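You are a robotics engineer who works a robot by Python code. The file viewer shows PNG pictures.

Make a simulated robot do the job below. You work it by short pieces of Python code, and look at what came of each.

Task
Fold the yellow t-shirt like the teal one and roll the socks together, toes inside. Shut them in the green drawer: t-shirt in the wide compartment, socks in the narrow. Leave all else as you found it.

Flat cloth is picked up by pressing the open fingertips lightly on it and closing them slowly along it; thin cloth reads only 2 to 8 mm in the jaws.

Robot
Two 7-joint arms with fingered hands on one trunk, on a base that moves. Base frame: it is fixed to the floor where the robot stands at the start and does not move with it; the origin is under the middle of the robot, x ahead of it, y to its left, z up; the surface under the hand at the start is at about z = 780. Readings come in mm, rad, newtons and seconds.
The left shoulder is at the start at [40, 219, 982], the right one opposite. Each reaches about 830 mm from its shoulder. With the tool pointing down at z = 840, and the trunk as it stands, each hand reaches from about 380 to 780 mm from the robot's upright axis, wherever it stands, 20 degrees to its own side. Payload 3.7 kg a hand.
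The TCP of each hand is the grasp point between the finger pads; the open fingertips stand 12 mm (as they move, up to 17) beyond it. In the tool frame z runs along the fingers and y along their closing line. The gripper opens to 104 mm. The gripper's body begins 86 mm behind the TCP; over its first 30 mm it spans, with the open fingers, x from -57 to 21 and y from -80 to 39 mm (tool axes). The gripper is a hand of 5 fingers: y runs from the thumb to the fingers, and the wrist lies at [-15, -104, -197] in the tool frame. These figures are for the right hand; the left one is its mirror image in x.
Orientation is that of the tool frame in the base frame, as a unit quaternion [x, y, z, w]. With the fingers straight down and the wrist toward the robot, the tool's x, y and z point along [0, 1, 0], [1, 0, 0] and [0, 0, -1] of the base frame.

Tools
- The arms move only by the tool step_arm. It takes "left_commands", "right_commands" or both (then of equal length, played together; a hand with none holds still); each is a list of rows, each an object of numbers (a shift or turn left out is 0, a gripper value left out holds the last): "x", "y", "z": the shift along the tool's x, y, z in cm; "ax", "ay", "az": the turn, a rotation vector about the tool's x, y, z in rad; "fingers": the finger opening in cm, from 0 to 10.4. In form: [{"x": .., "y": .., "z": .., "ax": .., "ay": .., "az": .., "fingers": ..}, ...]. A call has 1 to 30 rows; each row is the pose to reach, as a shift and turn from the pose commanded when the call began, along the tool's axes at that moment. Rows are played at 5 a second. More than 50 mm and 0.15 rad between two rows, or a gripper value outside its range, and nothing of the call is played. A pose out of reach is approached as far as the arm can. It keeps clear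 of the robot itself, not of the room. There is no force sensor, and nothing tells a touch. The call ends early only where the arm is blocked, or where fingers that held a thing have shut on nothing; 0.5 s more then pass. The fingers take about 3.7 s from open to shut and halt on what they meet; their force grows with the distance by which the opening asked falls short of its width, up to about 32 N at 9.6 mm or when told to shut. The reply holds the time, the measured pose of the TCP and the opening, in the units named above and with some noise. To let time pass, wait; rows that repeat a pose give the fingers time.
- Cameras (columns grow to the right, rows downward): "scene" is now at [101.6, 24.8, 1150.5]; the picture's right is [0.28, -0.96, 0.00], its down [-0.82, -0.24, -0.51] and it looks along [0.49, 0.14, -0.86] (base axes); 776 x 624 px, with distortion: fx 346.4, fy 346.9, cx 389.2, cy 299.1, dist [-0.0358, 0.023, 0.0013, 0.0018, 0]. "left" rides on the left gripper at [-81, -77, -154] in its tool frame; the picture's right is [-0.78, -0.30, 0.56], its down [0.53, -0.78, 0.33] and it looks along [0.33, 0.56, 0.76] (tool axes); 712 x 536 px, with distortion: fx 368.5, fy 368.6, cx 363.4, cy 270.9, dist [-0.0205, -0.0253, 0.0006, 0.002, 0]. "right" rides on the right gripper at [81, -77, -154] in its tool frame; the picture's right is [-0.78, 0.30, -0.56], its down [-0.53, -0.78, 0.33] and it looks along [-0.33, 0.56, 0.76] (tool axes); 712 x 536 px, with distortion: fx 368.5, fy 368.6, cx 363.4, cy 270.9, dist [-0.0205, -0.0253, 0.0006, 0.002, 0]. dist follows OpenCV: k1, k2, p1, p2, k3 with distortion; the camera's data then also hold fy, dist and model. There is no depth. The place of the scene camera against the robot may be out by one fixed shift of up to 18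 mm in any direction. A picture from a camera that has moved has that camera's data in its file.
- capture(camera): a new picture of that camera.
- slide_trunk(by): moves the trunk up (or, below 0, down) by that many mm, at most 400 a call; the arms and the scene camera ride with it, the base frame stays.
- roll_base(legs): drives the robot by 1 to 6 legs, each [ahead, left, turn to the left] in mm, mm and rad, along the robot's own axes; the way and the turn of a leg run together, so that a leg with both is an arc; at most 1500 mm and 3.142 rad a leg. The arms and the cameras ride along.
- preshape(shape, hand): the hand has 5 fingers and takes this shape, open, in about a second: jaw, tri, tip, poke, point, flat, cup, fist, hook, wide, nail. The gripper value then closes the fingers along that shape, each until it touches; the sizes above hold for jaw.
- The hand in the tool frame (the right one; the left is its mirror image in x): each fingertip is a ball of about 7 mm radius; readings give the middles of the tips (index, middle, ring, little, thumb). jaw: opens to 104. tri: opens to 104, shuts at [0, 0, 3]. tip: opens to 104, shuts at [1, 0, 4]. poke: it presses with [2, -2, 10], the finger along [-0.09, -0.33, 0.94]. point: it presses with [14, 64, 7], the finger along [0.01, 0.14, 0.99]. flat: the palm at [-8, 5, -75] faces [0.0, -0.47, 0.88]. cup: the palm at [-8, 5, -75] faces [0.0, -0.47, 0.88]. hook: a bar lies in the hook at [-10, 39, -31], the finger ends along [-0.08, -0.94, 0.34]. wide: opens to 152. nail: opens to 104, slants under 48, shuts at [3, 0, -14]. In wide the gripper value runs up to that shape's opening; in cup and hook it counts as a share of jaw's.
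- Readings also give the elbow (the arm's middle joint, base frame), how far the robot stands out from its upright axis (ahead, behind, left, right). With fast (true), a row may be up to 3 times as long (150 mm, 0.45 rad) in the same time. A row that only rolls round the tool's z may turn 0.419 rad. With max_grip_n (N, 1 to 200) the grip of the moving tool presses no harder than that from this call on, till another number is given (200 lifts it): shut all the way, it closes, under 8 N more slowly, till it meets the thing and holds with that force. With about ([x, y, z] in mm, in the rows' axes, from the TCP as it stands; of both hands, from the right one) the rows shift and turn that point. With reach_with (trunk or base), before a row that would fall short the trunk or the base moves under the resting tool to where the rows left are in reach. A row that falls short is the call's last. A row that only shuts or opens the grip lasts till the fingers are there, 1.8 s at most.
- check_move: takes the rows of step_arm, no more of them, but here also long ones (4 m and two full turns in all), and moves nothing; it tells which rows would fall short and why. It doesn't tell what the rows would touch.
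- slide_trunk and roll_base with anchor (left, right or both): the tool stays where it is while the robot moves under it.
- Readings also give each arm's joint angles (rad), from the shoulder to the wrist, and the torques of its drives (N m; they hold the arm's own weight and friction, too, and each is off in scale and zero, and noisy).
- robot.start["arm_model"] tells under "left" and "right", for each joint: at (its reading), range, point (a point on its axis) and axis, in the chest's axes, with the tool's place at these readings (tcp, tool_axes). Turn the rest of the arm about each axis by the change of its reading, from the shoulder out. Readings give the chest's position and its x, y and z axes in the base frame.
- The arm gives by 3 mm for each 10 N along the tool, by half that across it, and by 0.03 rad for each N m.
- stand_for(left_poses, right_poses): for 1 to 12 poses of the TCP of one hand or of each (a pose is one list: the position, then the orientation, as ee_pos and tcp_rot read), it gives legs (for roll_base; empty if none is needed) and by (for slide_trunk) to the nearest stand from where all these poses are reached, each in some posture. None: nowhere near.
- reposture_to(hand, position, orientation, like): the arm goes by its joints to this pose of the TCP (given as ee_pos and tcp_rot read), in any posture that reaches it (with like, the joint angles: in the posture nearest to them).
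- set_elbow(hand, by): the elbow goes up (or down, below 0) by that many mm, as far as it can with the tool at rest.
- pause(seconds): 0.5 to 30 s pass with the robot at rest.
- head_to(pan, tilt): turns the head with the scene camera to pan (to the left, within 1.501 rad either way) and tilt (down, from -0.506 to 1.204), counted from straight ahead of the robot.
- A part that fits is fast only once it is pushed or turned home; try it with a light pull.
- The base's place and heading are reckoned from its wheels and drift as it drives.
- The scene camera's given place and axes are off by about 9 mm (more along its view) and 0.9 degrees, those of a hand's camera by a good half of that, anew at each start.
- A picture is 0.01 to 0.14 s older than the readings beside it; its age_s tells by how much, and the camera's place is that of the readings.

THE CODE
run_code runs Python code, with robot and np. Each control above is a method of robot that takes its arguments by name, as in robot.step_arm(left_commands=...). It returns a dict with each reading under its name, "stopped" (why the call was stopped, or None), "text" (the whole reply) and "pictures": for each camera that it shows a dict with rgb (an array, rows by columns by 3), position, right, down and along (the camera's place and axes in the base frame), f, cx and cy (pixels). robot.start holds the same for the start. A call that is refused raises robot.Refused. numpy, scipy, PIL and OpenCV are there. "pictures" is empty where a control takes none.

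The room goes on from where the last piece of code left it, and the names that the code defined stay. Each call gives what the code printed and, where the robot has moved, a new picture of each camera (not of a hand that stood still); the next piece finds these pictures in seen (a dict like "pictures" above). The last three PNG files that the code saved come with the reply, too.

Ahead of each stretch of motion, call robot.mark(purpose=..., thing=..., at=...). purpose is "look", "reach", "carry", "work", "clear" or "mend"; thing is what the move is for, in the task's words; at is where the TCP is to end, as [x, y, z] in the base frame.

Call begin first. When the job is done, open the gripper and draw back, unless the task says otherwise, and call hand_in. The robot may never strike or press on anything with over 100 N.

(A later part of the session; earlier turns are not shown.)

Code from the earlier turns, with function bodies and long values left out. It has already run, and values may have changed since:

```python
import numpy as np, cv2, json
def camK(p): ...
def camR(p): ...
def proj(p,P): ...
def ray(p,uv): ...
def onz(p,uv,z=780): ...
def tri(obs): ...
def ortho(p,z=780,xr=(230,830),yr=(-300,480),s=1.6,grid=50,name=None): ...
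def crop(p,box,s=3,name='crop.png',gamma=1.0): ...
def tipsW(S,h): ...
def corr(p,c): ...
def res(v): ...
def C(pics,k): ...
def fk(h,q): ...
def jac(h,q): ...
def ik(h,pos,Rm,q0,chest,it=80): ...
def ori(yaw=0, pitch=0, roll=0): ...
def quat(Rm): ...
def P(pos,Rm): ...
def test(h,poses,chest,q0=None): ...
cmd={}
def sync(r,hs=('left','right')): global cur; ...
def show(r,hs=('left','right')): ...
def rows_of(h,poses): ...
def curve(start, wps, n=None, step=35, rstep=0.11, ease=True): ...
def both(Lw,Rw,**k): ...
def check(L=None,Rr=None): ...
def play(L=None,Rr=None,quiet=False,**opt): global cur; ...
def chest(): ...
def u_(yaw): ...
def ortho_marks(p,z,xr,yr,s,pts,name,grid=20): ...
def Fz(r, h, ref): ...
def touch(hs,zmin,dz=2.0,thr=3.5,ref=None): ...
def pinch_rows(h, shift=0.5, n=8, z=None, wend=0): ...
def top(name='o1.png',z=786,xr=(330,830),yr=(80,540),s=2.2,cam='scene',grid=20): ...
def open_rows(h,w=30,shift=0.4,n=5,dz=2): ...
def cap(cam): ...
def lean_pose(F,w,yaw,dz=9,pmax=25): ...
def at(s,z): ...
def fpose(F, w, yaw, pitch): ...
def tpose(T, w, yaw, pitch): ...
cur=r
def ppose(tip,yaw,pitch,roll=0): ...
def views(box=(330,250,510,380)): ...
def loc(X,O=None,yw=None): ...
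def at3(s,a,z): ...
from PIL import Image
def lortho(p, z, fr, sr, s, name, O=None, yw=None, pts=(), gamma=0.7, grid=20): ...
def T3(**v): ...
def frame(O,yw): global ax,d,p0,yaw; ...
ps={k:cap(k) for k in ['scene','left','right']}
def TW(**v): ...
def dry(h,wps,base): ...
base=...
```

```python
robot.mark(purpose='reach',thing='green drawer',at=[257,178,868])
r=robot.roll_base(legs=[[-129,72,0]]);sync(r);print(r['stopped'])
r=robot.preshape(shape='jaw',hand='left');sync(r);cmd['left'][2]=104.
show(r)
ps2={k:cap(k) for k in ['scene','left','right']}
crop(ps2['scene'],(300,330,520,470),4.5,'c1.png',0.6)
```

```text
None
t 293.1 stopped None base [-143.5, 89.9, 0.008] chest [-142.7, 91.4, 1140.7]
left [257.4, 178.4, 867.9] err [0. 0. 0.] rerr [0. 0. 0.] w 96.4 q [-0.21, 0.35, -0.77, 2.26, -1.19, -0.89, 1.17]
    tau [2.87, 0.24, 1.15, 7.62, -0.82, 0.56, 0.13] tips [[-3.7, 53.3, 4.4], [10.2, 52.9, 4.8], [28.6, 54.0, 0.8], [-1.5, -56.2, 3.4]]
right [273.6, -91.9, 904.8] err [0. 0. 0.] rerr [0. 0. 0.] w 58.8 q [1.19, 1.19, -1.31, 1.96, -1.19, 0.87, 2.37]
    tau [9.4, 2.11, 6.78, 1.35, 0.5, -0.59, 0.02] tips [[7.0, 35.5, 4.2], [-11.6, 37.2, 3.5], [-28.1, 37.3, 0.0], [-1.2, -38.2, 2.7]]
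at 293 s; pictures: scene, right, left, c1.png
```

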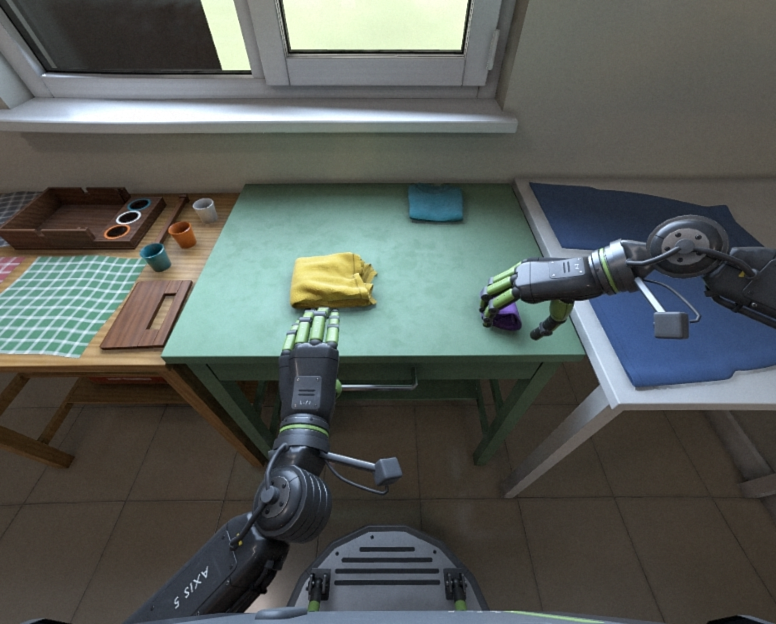

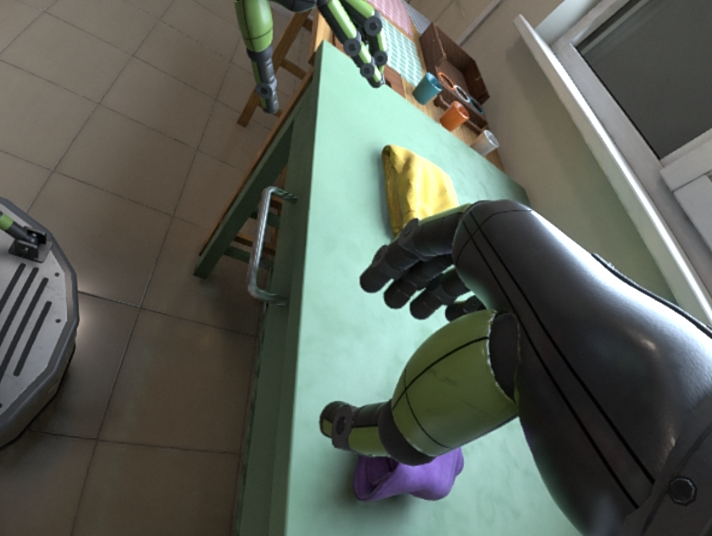

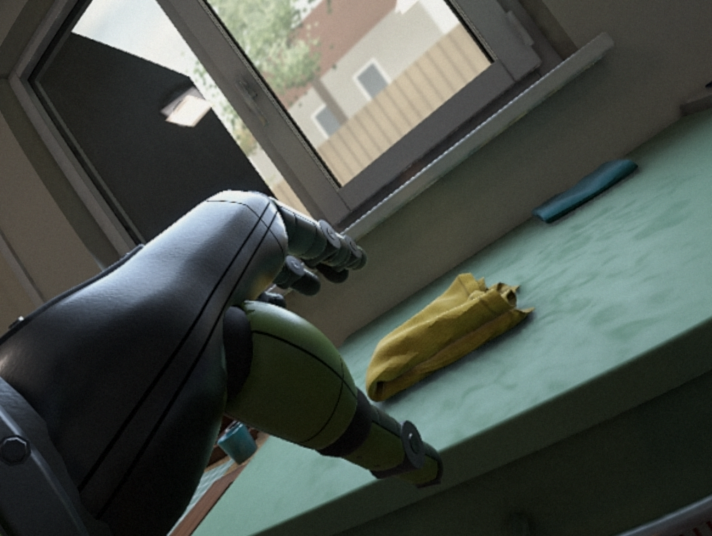

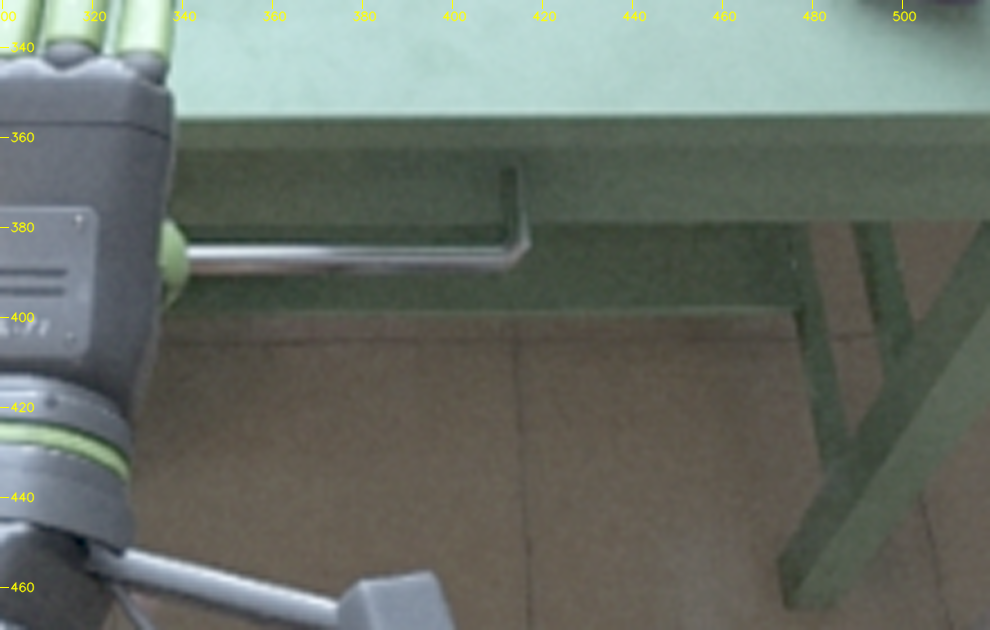

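```python
old=ps; ps=ps2
crop(ps['right'],(220,160,320,330),6,'c3.png',0.55)
print('corner',TW(scene=(414.5,385.5),right=(253,291)))
print('corner old',tri([(old['scene'],(375,452)),(old['right'],(148,193)),(ps['scene'],(414.5,385.5)),(ps['right'],(253,291))]))
print('far corner',tri([(old['right'],(183,108)),(ps['right'],(268,191))]))
print('foot',TW(scene=(412.5,367),right=(284,301)))
print('edge',np.ravel(onz(ps['right'],(299,320),781.5)),np.ravel(onz(ps['right'],(313,150),781.5)),np.ravel(onz(ps['scene'],(412,355),781.5)),np.ravel(onz(ps['scene'],(200,356.5),781.5)))
print(ps['right']['position'],ps['scene']['position'])
```

```text
corner (array([280.4,  43.6, 701.9]), [2.7, 2.7])
corner old (array([281.3,  43.9, 701.4]), [5.2, 4.0, 2.1, 3.3])
far corner (array([271.3, 195.9, 699.5]), [0.7, 0.7])
foot (array([319.8,  45.6, 700.9]), [4.5, 4.5])
edge [297.206 -20.411 781.5  ] [290.846 209.65  781.5  ] [303.036  52.668 781.5  ] [296.642 438.36  781.5  ]
[ 171.65  -169.901 1041.229] [ -33.327   96.786 1321.726]
at 293 s; pictures: c3.png
```

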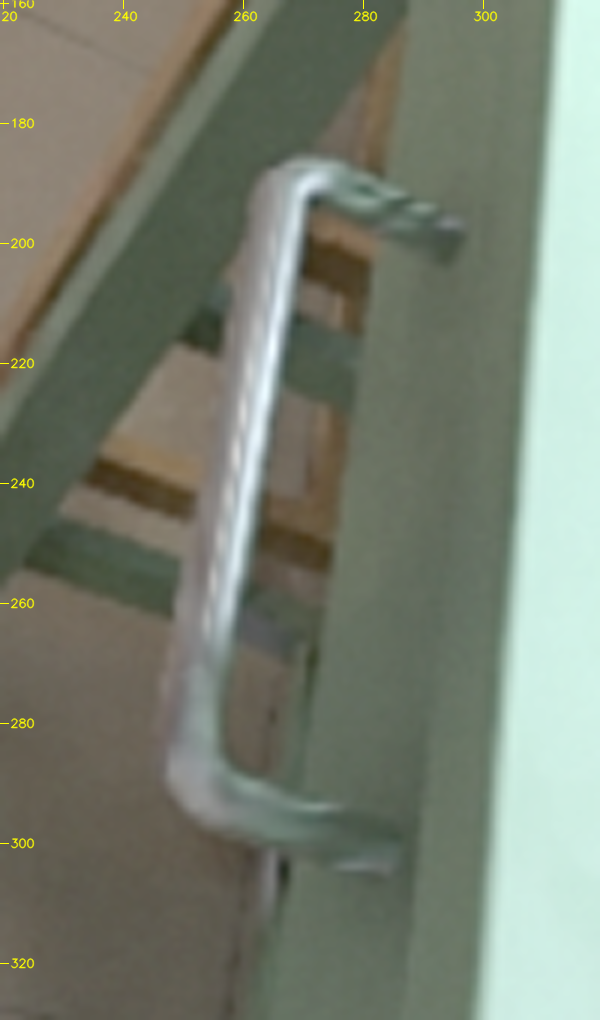

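```python
Rh=ori(1.2,50)
L=curve(cmd['left'],[((215,160,810),ori(1,51),70),((222,128,750),Rh,50),((245,120,724),Rh,44)],step=30)
print(len(L))
if check(L,None).startswith('every'):
    robot.mark(purpose='reach',thing='green drawer',at=[279,120,696])
    r=play(L,None)
    ps={k:cap(k) for k in ['scene','left','right']}
    im=ps['left']['rgb'].copy();im=(255*(im/255.)**0.55).astype(np.uint8)
    for y in (60,80,100,120,140,160,180):
        u=np.ravel(proj(ps['left'],np.array([274-0.02*(y-120),y,700.])));cv2.circle(im,(int(u[0]),int(u[1])),2,(255,0,0),-1)
    Image.fromarray(im).resize((1068,804)).save('c2.png')
```

```text
8
every row is in reach
left fingertips at the last pose, as now bent (base frame): [[282.0, 116.0, 762.0], [282.0, 131.0, 761.0], [281.0, 149.0, 766.0], [263.0, 165.0, 770.0], [210.0, 118.0, 679.0]]
t 295.2 stopped None base [-143.5, 89.9, 0.008] chest [-142.6, 90.9, 1140.7]
left [245.2, 120.5, 723.4] err [ 0.2  0.5 -0.6] rerr [-0.001 -0.002 -0.001] w 44.8 q [-0.19, 0.19, -0.88, 1.7, -1.65, -0.92, 1.71]
    tau [2.63, -2.28, 0.61, 7.6, -0.75, -0.14, 0.11] tips [[-6.8, 27.4, 3.3], [11.1, 29.5, 4.2], [26.7, 28.7, -0.6], [-0.1, -29.1, 3.3]]
at 295 s; pictures: scene, left, c2.png
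```

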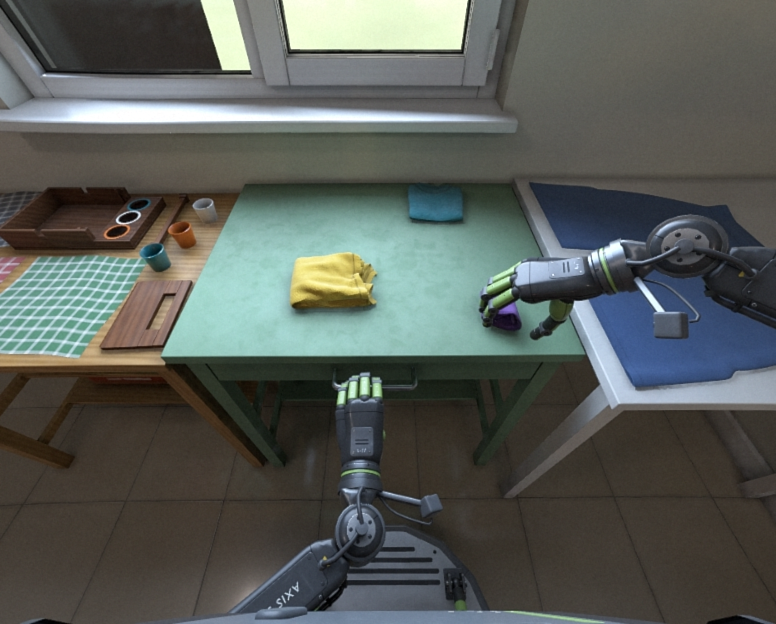

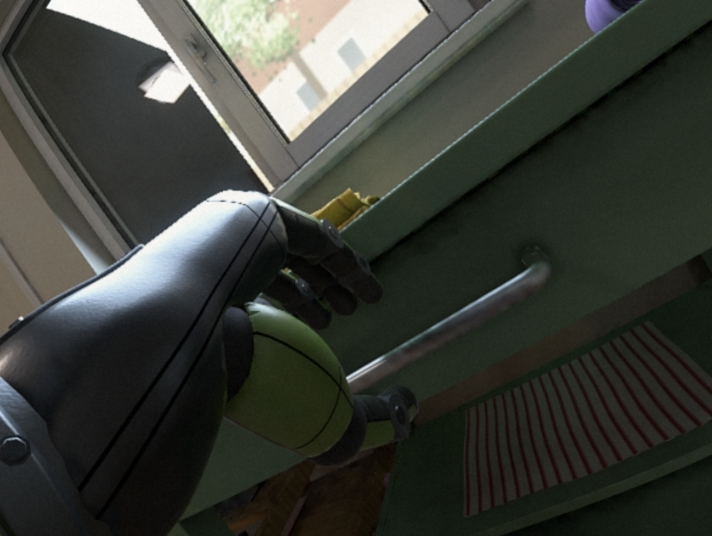

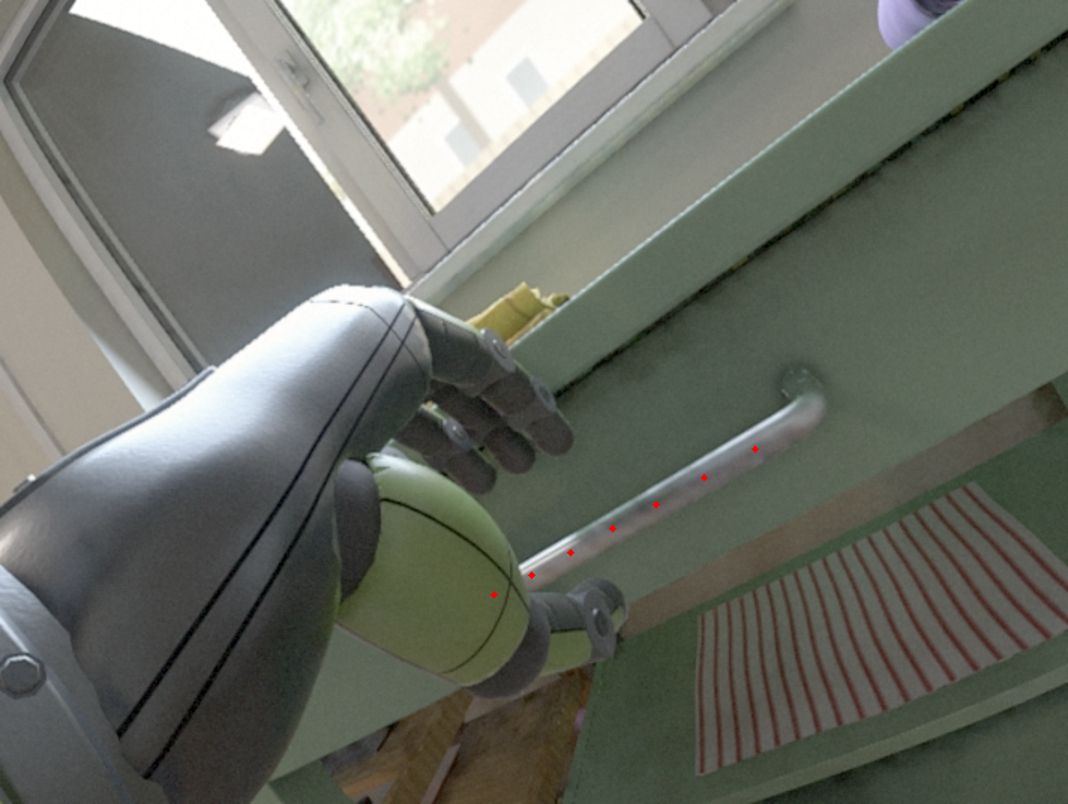

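```python
G=np.array([280,120,696.5]);ud=np.array([np.cos(np.radians(1.2)),np.sin(np.radians(1.2)),0])
L=curve(cmd['left'],[(G,Rh,30)],n=4)+[(G,Rh,0.)]*2
robot.mark(purpose='reach',thing='green drawer',at=G.round().tolist())
r=play(L,None,max_grip_n=25)
ref=r
print(r['left_width'])
if not r['stopped'] and 6<r['left_width']<25:
    L=curve(cmd['left'],[(G-ud*160,Rh,0)],n=9)
    if check(L,None).startswith('every'):
        robot.mark(purpose='work',thing='green drawer',at=(G-ud*255).round().tolist())
        r=play(L,None)
        print(Fz(r,'left',ref))
crop(cap('scene'),(170,330,600,560),2.5,'c1.png',0.6)
```

```text
t 298.5 stopped None base [-143.4, 89.9, 0.008] chest [-141.3, 90.7, 1140.5]
left [281.3, 120.6, 694.7] err [ 1.3  0.6 -1.8] rerr [ 0.014 -0.001 -0.002] w 2.8 q [-0.09, 0.16, -0.87, 1.53, -1.66, -0.89, 1.8]
    tau [3.4, -4.08, 0.64, 8.14, -0.68, -0.78, 0.71] tips [[-2.3, 7.0, 3.3], [9.7, 6.4, 2.6], [27.9, 11.1, -0.2], [-0.3, -6.5, 1.9]]
2.8
at 298 s; pictures: scene, left, c1.png
```

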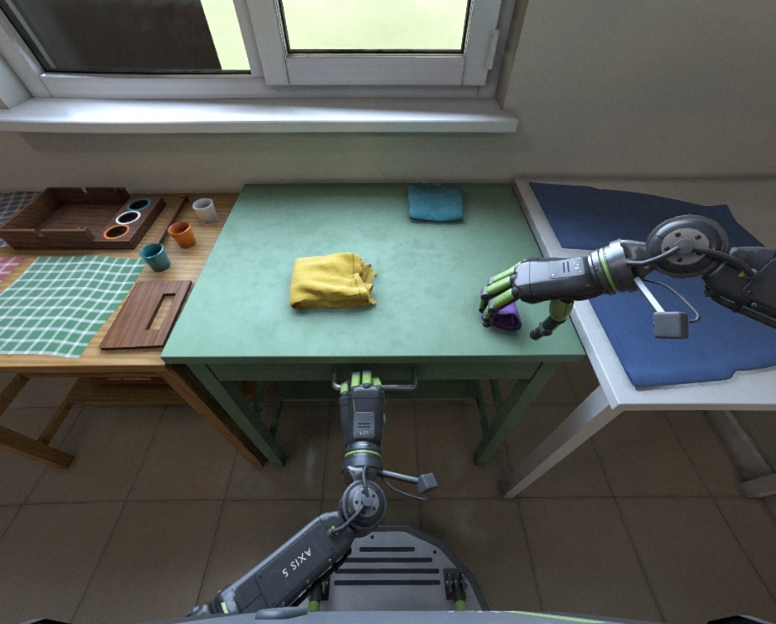

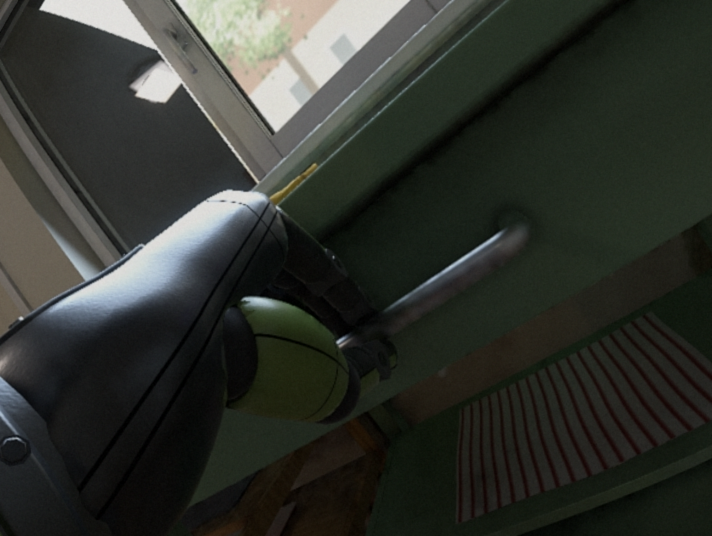

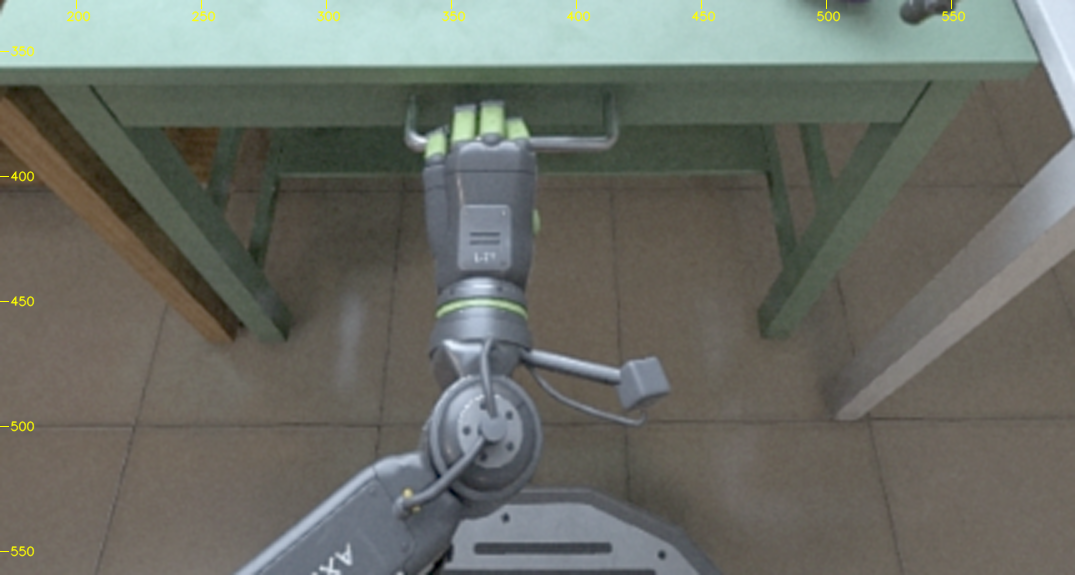

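```python
L=curve(cmd['left'],[(G-ud*170,Rh,0)],n=10)
if check(L,None).startswith('every'):
    robot.mark(purpose='work',thing='green drawer',at=(G-ud*255).round().tolist())
    r=play(L,None)
    print(Fz(r,'left',ref))
crop(cap('scene'),(130,330,620,560),2.2,'c1.png',0.6)
```

```text
every row is in reach
left fingertips at the last pose, as now bent (base frame): [[116.0, 115.0, 700.0], [116.0, 127.0, 700.0], [116.0, 144.0, 705.0], [105.0, 159.0, 710.0], [107.0, 116.0, 690.0]]
t 300.8 stopped None base [-143.5, 89.9, 0.008] chest [-142.7, 91.2, 1140.9]
left [112.0, 118.7, 694.7] err [ 2.   2.3 -1.8] rerr [ 0.018 -0.     0.   ] w 2.8 q [-0.41, 0.26, -1.05, 1.67, -1.9, -1.16, 1.88]
    tau [-2.61, -3.95, -4.91, 7.56, -1.35, -0.35, 0.97] tips [[-2.3, 6.9, 3.1], [10.4, 6.2, 3.7], [27.9, 11.1, -0.2], [-0.3, -6.5, 1.9]]
[16.1  1.7 -4.4]
at 301 s; pictures: scene, left, c1.png
```

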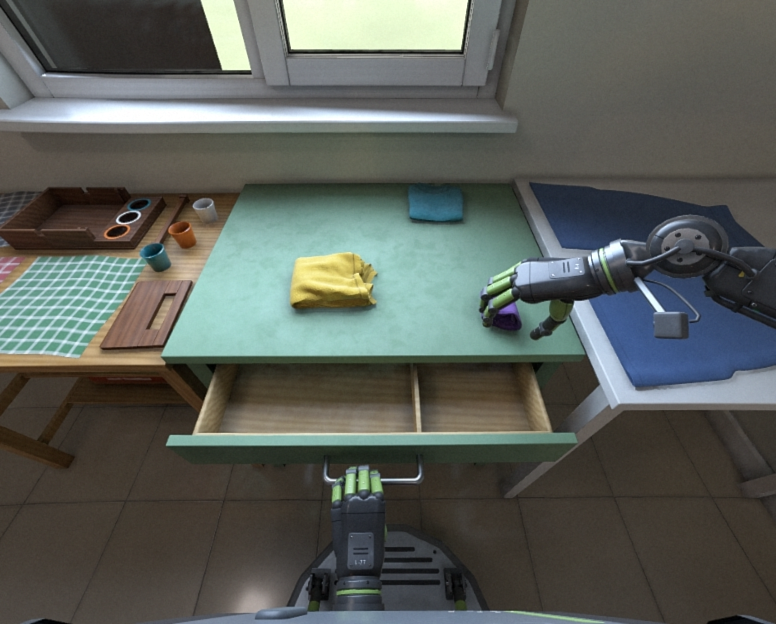

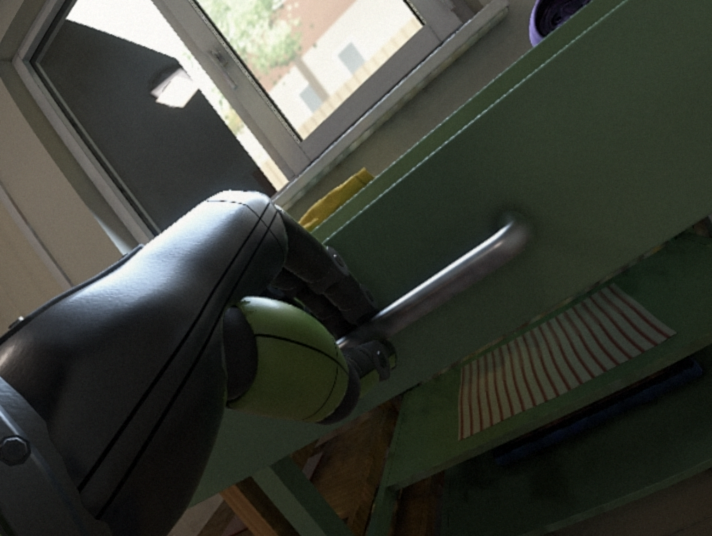

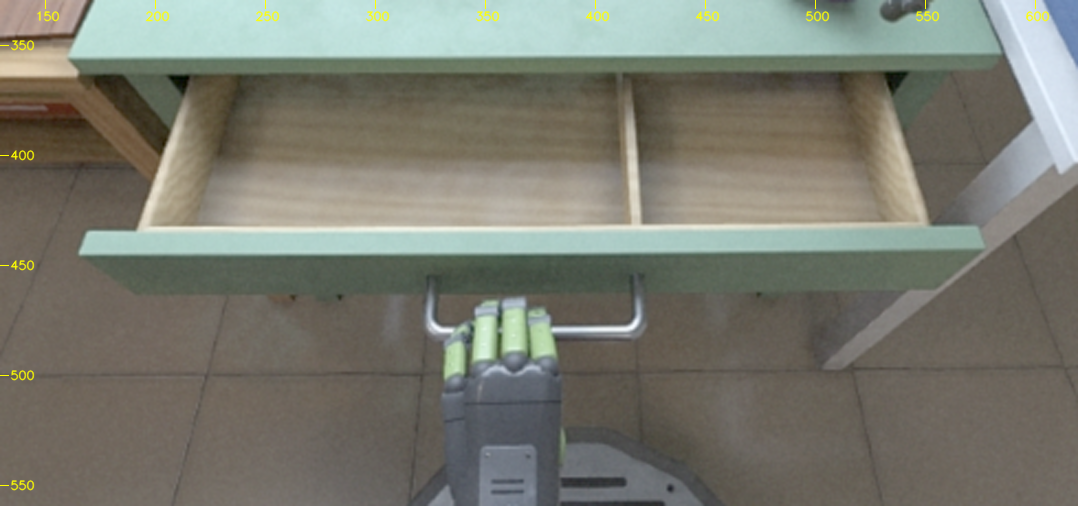

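```python
L=curve(cmd['left'],[(G-ud*262,Rh,0)],n=7)
if check(L,None).startswith('every'):
    r=play(L,None)
    print(Fz(r,'left',ref))
ps={k:cap(k) for k in ['scene','left','right']}
crop(ps['scene'],(130,330,620,580),2.2,'c1.png',0.6)
```

```text
every row is in reach
left fingertips at the last pose, as now bent (base frame): [[25.0, 112.0, 700.0], [24.0, 126.0, 699.0], [24.0, 142.0, 705.0], [13.0, 158.0, 710.0], [15.0, 114.0, 690.0]]
t 303.1 stopped None base [-143.5, 89.9, 0.008] chest [-142.6, 91.9, 1140.9]
left [20.0, 117.9, 694.6] err [ 1.9  3.4 -1.9] rerr [ 0.021 -0.     0.001] w 0.4 q [-0.26, 0.35, -1.53, 1.62, -1.76, -1.61, 1.85]
    tau [-3.75, -5.48, -5.24, 6.9, -1.51, 0.6, 1.03] tips [[-7.7, 7.8, 4.0], [12.0, 6.2, 2.9], [27.9, 10.0, -0.1], [-0.2, -7.5, 2.1]]
[15.7  4.7 -0.8]
at 303 s; pictures: scene, left, c1.png
```

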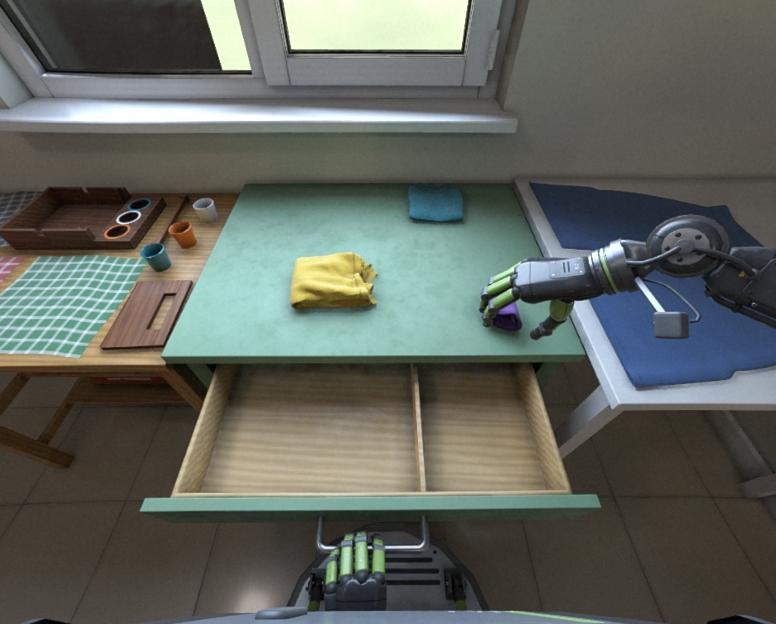

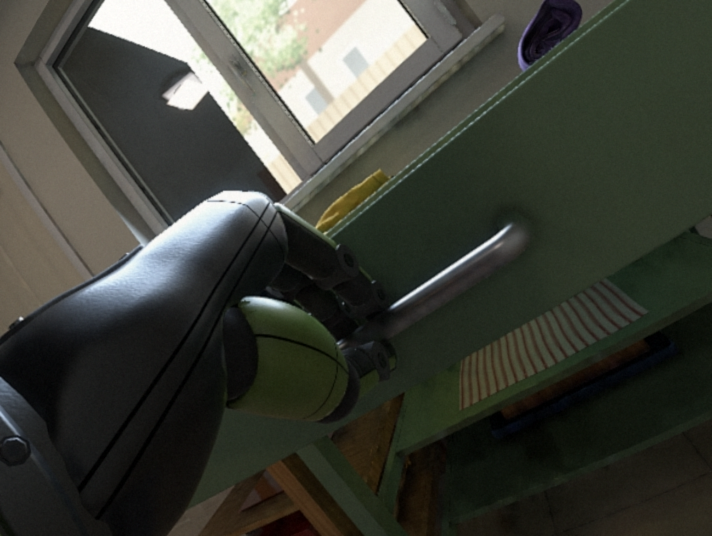

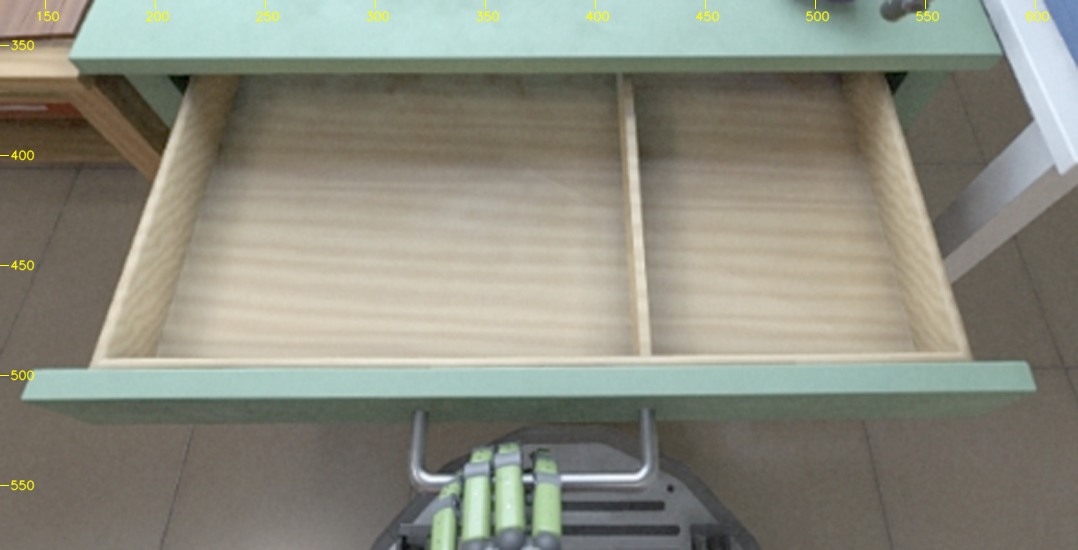

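```python
p=ps['scene']
crop(p,(135,440,235,530),9,'c1.png',0.7);crop(p,(390,440,610,530),5,'c2.png',0.7)
for z in (735,745,755):
    print(z,'front top L',np.ravel(onz(p,(140,511),z)).round(),np.ravel(onz(p,(165,445),z)).round(),'R',np.ravel(onz(p,(600,507),z)).round(),np.ravel(onz(p,(576,442),z)).round())
for z in (725,735,745):
    print(z,'wall top inner L',np.ravel(onz(p,(177,492),z)).round(),np.ravel(onz(p,(219,366),z)).round(),'R',np.ravel(onz(p,(565,489),z)).round(),np.ravel(onz(p,(529,364),z)).round(),'div',np.ravel(onz(p,(422,490),z)).round(),np.ravel(onz(p,(414,366),z)).round())
for z in (645,655,665,675):
    print(z,'floor L',np.ravel(onz(p,(200,491),z)).round(),np.ravel(onz(p,(236,366),z)).round(),'R',np.ravel(onz(p,(545,488),z)).round(),np.ravel(onz(p,(512,364),z)).round())
im=(255*(ps['right']['rgb']/255.)**0.6).astype(np.uint8);Image.fromarray(im).resize((1068,804)).save('c3.png')
```

```text
735 front top L [ 62. 462. 735.] [155. 466. 735.] R [  70. -220.  735.] [ 164. -218.  735.]
745 front top L [ 60. 456. 745.] [152. 459. 745.] R [  68. -215.  745.] [ 161. -212.  745.]
755 front top L [ 58. 450. 755.] [149. 453. 755.] R [  67. -209.  755.] [ 158. -207.  755.]
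725 wall top inner L [ 89. 423. 725.] [310. 429. 725.] R [  96. -180.  725.] [ 319. -182.  725.] div [ 94.  43. 725.] [313.  46. 725.]
735 wall top inner L [ 87. 418. 735.] [304. 423. 735.] R [  94. -176.  735.] [ 313. -177.  735.] div [ 92.  44. 735.] [307.  47. 735.]
745 wall top inner L [ 85. 412. 745.] [298. 418. 745.] R [  92. -171.  745.] [ 307. -173.  745.] div [ 90.  45. 745.] [302.  47. 745.]
645 floor L [107. 427. 645.] [356. 435. 645.] R [ 115. -183.  645.] [ 366. -181.  645.]
655 floor L [105. 422. 655.] [351. 430. 655.] R [ 113. -178.  655.] [ 360. -177.  655.]
665 floor L [103. 417. 665.] [345. 425. 665.] R [ 111. -174.  665.] [ 354. -173.  665.]
675 floor L [101. 412. 675.] [339. 420. 675.] R [ 108. -170.  675.] [ 348. -169.  675.]
at 303 s; pictures: c1.png, c2.png, c3.png
```

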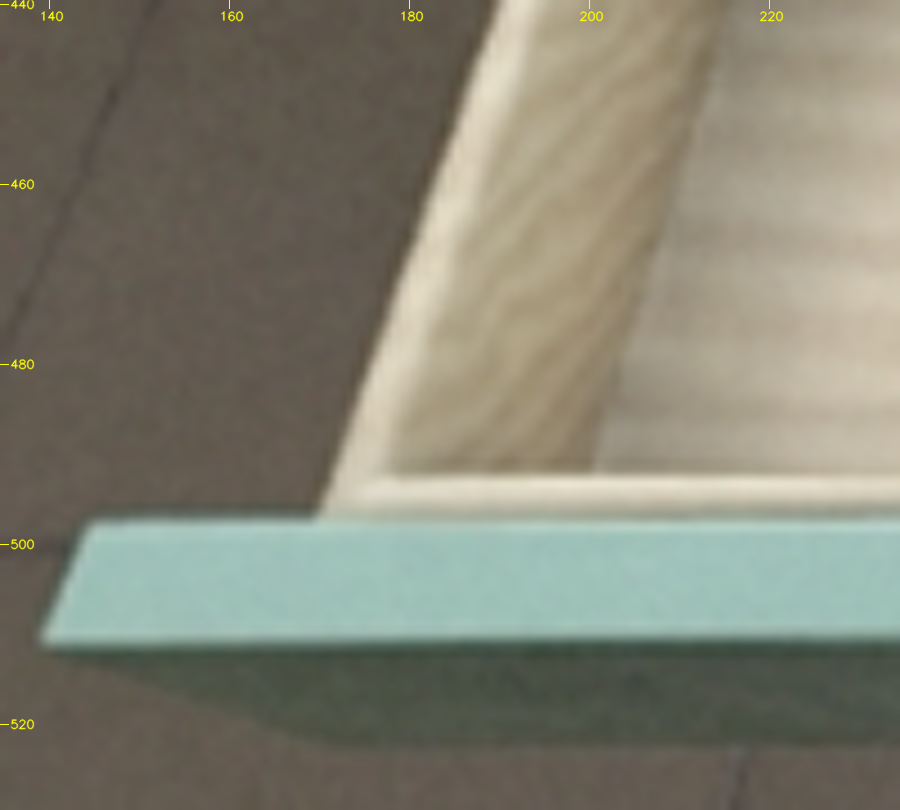

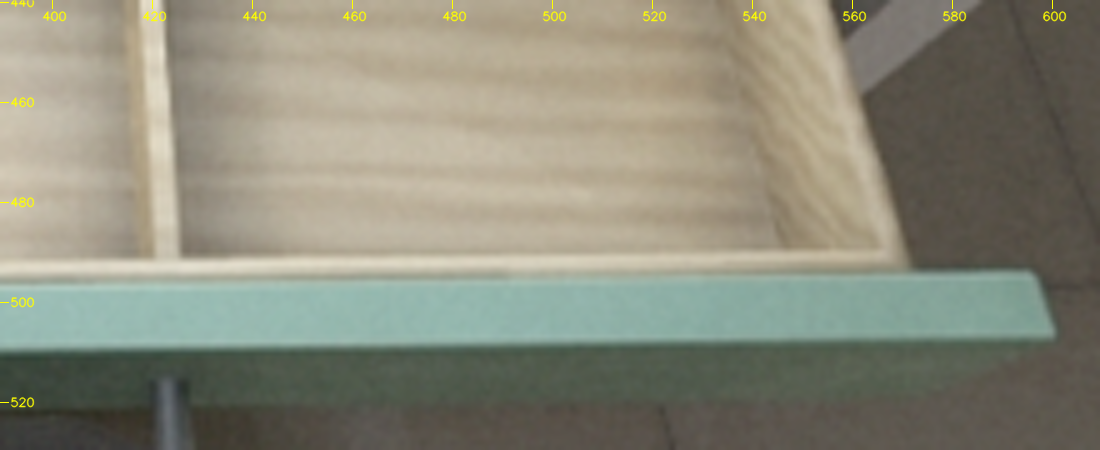

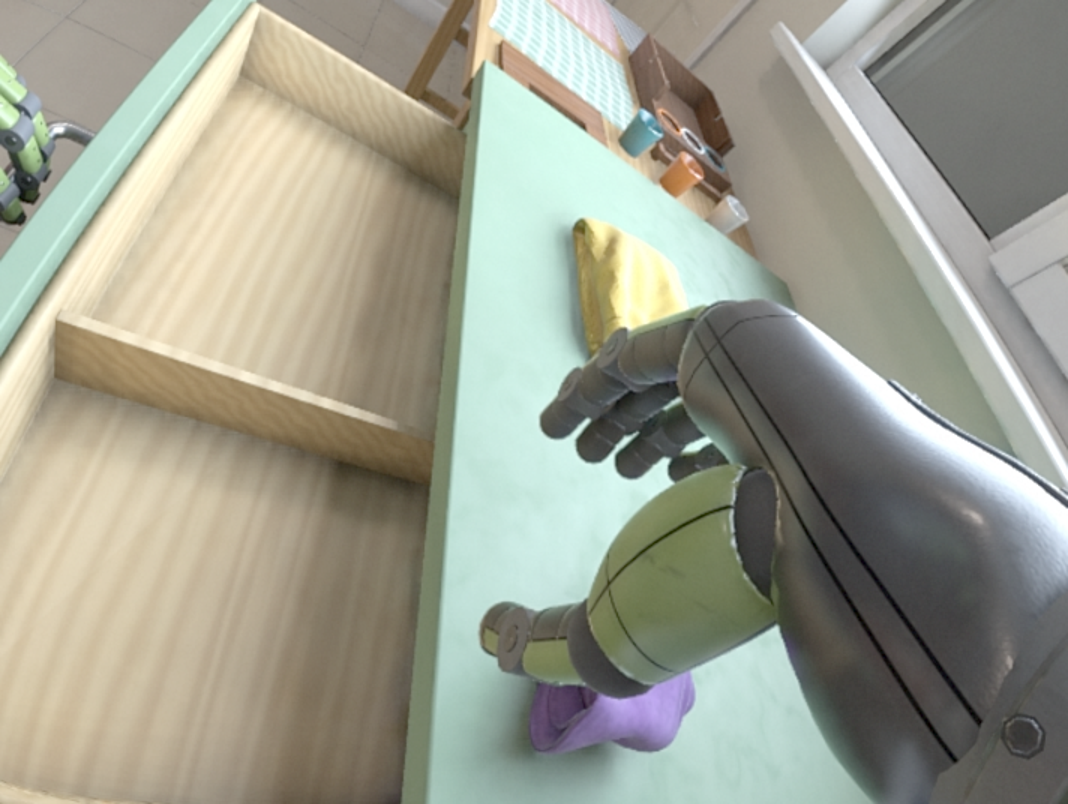

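```python
crop(ps['right'],(0,0,330,340),3,'c3.png',0.7)
k=1/1.5
print('corner top L',TW(scene=(177.5,492),right=(257*k,8*k)))
print('div top front',TW(scene=(423,490.5),right=(60*k,315*k)))
# floor: intersect the right camera's floor corners with the planes of the walls
for z in (650,660,670):
    print(z,'floor corner L',np.ravel(onz(ps['right'],(240*k,76*k),z)).round(),'div foot',np.ravel(onz(ps['right'],(54*k,377*k),z)).round(),np.ravel(onz(ps['right'],(428*k,484*k),z)).round(),'left foot',np.ravel(onz(ps['right'],(458*k,197*k),z)).round())
for z in (715,725,735,745):
    print(z,'top corner L',np.ravel(onz(ps['right'],(257*k,8*k),z)).round(),'div top',np.ravel(onz(ps['right'],(56*k,318*k),z)).round(),np.ravel(onz(ps['right'],(432*k,443*k),z)).round())
```

```text
corner top L (array([ 78.8, 410.3, 740.3]), [7.1, 7.1])
div top front (array([ 89.6,  38.9, 724.2]), [5.0, 5.0])
650 floor corner L [ 72. 432. 650.] div foot [ 82.  39. 650.] [343.  47. 650.] left foot [331. 443. 650.]
660 floor corner L [ 75. 416. 660.] div foot [ 84.  34. 660.] [338.  41. 660.] left foot [327. 428. 660.]
670 floor corner L [ 77. 401. 670.] div foot [ 86.  28. 670.] [334.  36. 670.] left foot [323. 412. 670.]
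715 top corner L [ 65. 451. 715.] div top [ 82.  39. 715.] [313.  44. 715.]
725 top corner L [ 68. 432. 725.] div top [ 85.  33. 725.] [309.  38. 725.]
735 top corner L [ 72. 413. 735.] div top [ 88.  26. 735.] [304.  31. 735.]
745 top corner L [ 75. 394. 745.] div top [ 91.  20. 745.] [300.  25. 745.]
at 303 s; pictures: c3.png
```

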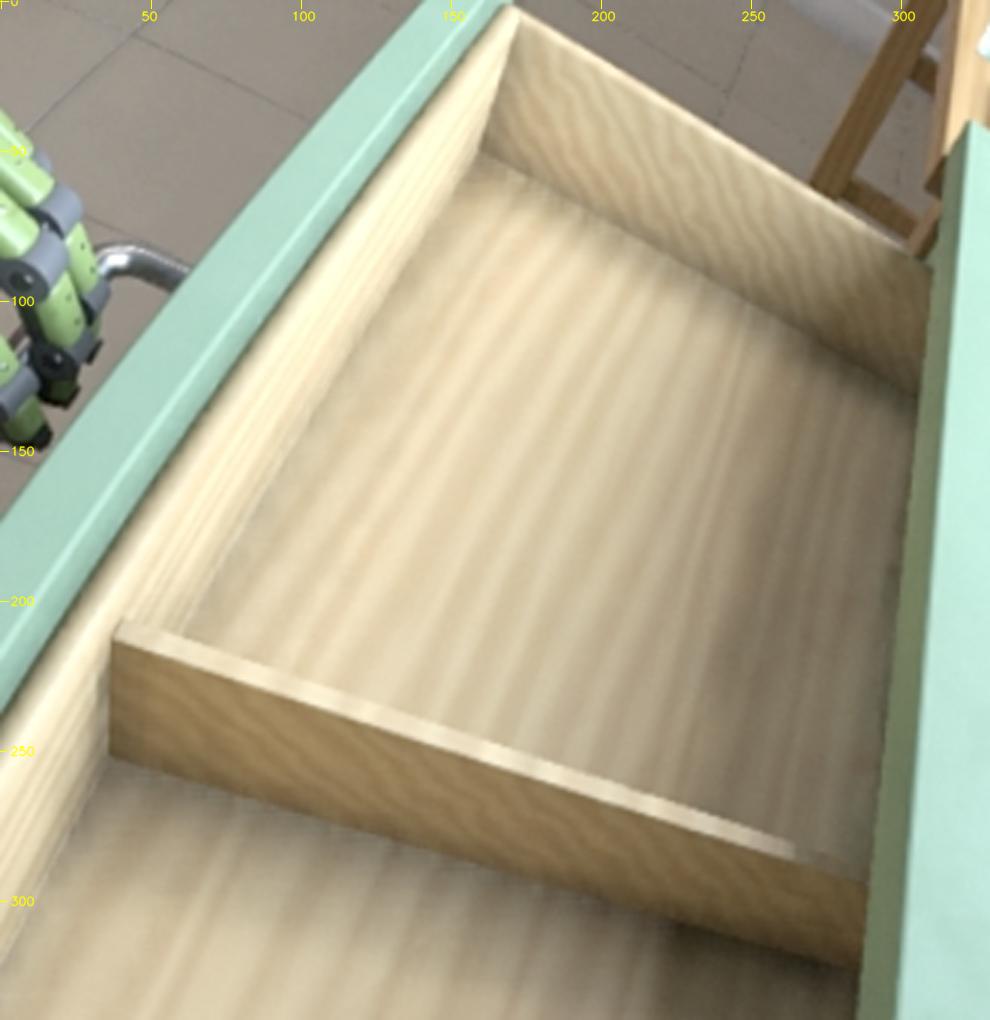

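```python
a=ortho(ps['scene'],z=800,xr=(370,590),yr=(80,350),s=3.5,grid=20,name='o1.png')
crop(ps['right'],(360,130,480,250),7,'c3.png',0.8);crop(ps['scene'],(275,240,395,320),8,'c1.png',0.8)
print(TW(scene=(290,305),right=(382,150)),TW(scene=(295,259),right=(452,180)))
print(cap('scene')['position'])
```

```text
(array([403.9, 292.7, 790.4]), [6.4, 6.4]) (array([533.4, 303.3, 804. ]), [0.1, 0.1])
[ -33.327   97.584 1321.823]
at 303 s; pictures: o1.png, c3.png, c1.png
```

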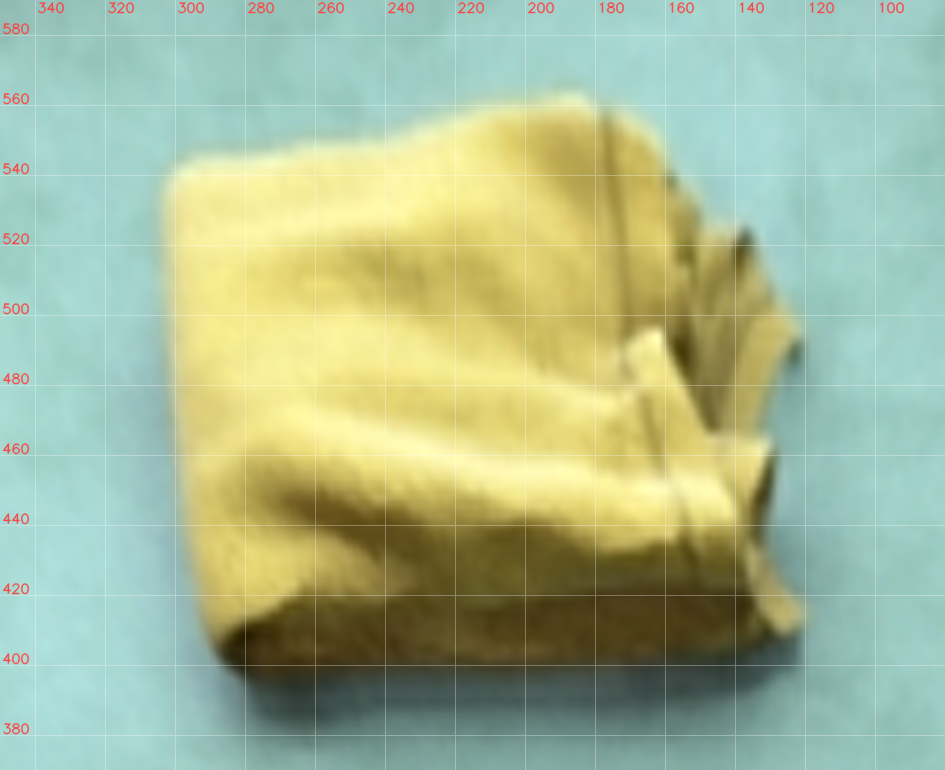

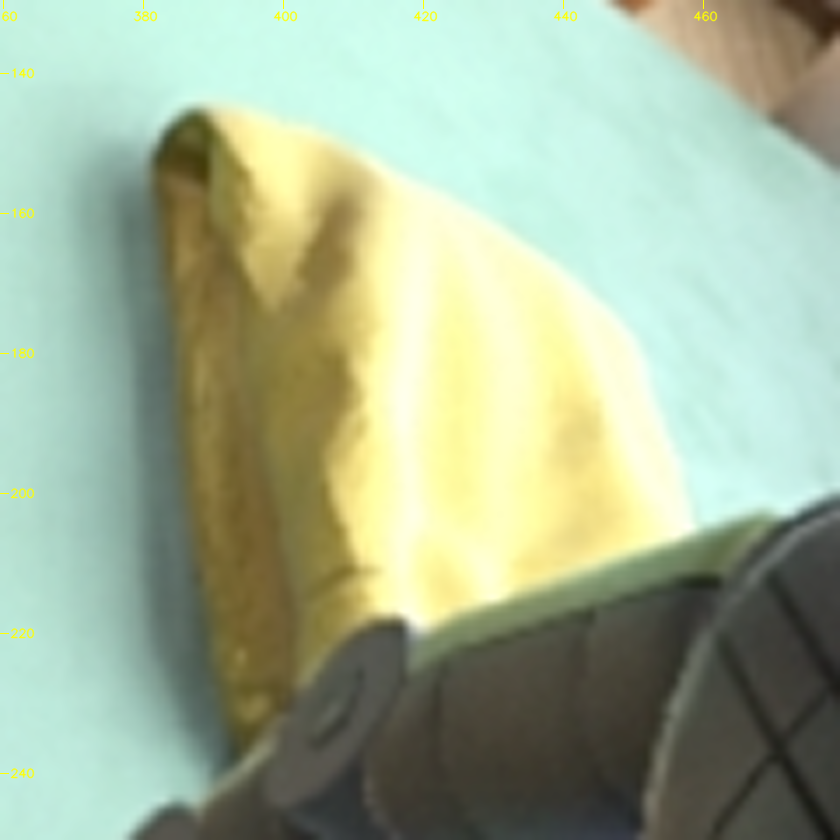

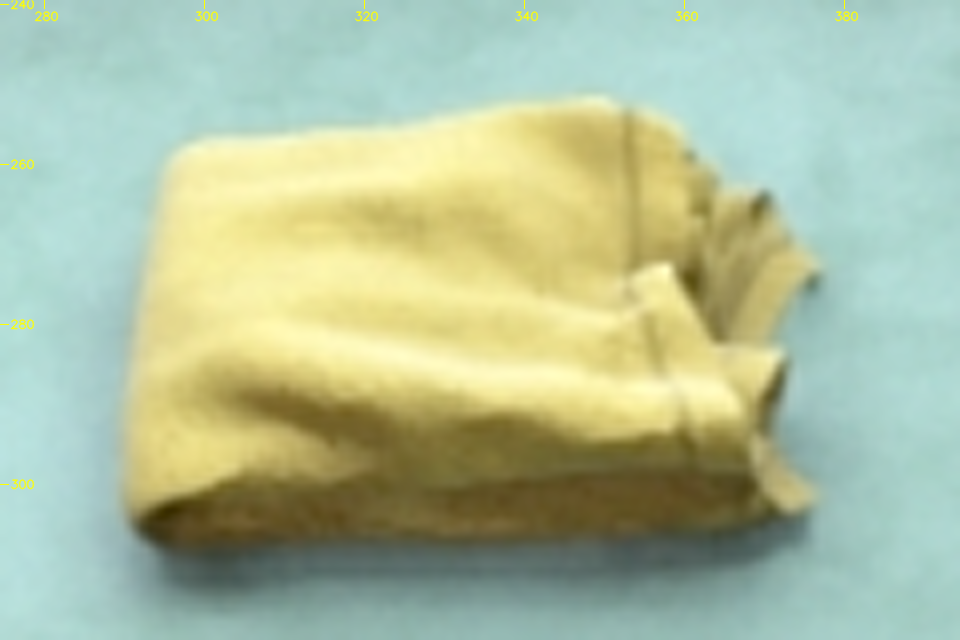

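```python
H=cmd['left'][0].copy()
L1=curve(cmd['left'],[(H+[1,1,0],Rh,24),(H+[-2,1,1],Rh,44)],n=5,ease=False)
L2=curve(L1[-1],[(H+[-13,3,14],ori(1,48),54),(H+[-12,20,55],ori(-2,42),56),((70,200,835),ori(-22,32),56),((300,300,885),ori(-65,28),54),tpose((466,326,836),50,-84,33),tpose((467,321,800),48,-84,34)],step=42,rstep=0.13)
L=L1+L2
print(len(L))
t=check(L,None)
if t.startswith('every'):
    robot.mark(purpose='reach',thing='yellow t-shirt',at=L[-1][0].round().tolist())
    r=play(L,None)
    print(tipsW(r,'left').round())
    ps={k:cap(k) for k in ['scene','left','right']}
    crop(ps['left'],(250,180,620,480),3,'c2.png',0.7)
```

```text
24
left hand would fall short: row 6, 7, 8, 9, 10, 11, 12, 13, 14, 15, 23, 24 (row 6: the arm would meet the robot's body; short by 20.0 mm and 0.052 rad; the last pose is in reach with the trunk moved by -100.0 mm; with reach_with the robot looks for a place from which the rows are in reach)
left fingertips at the last pose, as now bent (base frame): [[462.0, 288.0, 820.0], [482.0, 292.0, 820.0], [498.0, 292.0, 825.0], [513.0, 302.0, 834.0], [469.0, 302.0, 814.0]]
at 303 s; pictures: scene
```

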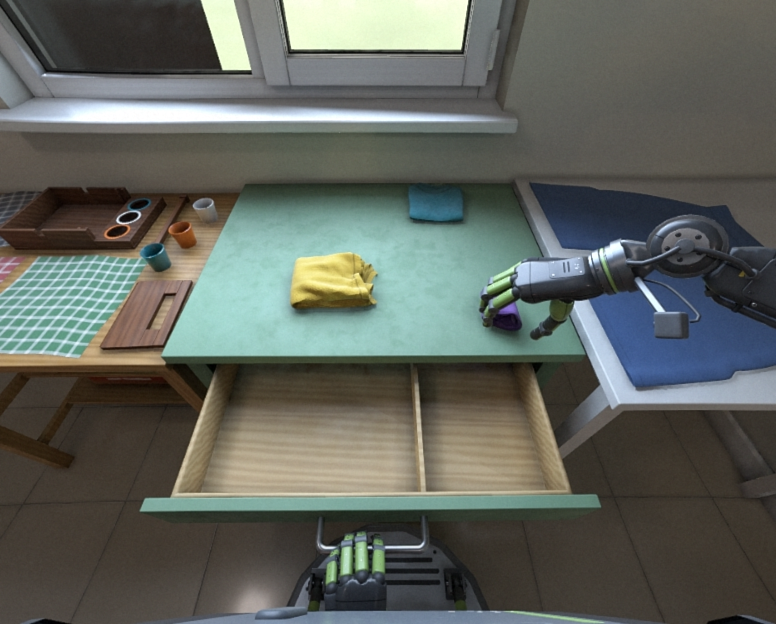

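```python
B0=tuple(cur['robot x, y, heading'][:2])
def dr(h,wps): return dry(h,wps,tuple(cur['robot x, y, heading'][:2]))[:130]
for nm,w in {'back10':[(H+[-10,0,0],Rh,44)],'back25':[(H+[-25,0,0],Rh,44)],'up15':[(H+[0,0,15],Rh,44)],'p65 back25':[(H+[-5,0,0],ori(1,62),44),(H+[-25,0,0],ori(1,68),44)],
 'p35':[(H+[0,0,0],ori(1,35),44)],'left15 back10':[(H+[-10,15,0],Rh,44)],'roll+20':[(H+[-10,10,5],ori(1,50,-20),44)],'roll-20':[(H+[-10,10,5],ori(1,50,20),44)],'yaw-15':[(H+[-12,15,6],ori(-15,50),44)],'yaw-15b':[(H+[-25,15,20],ori(-20,50),44)]}.items():
    print(nm,dr('left',w))
print(cur['left_elbow'])
```

```text
back10 every row is in reach
back25 left hand would fall short: row 1 (row 1: the arm would meet the robot's body; short by 23.0 mm and 0.0 rad; no clear posture reac
up15 every row is in reach
p65 back25 every row is in reach
p35 left hand would fall short: row 1 (row 1: the arm would meet the robot's body; short by 0.0 mm and 0.14 rad; the last pose is in r
left15 back10 every row is in reach
roll+20 every row is in reach
roll-20 every row is in reach
yaw-15 every row is in reach
yaw-15b left hand would fall short: row 1 (row 1: the arm would meet the robot's body; short by 21.0 mm and 0.209 rad; another posture of 
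[-184.2, 401.1, 847.0]
at 303 s; pictures: scene
```

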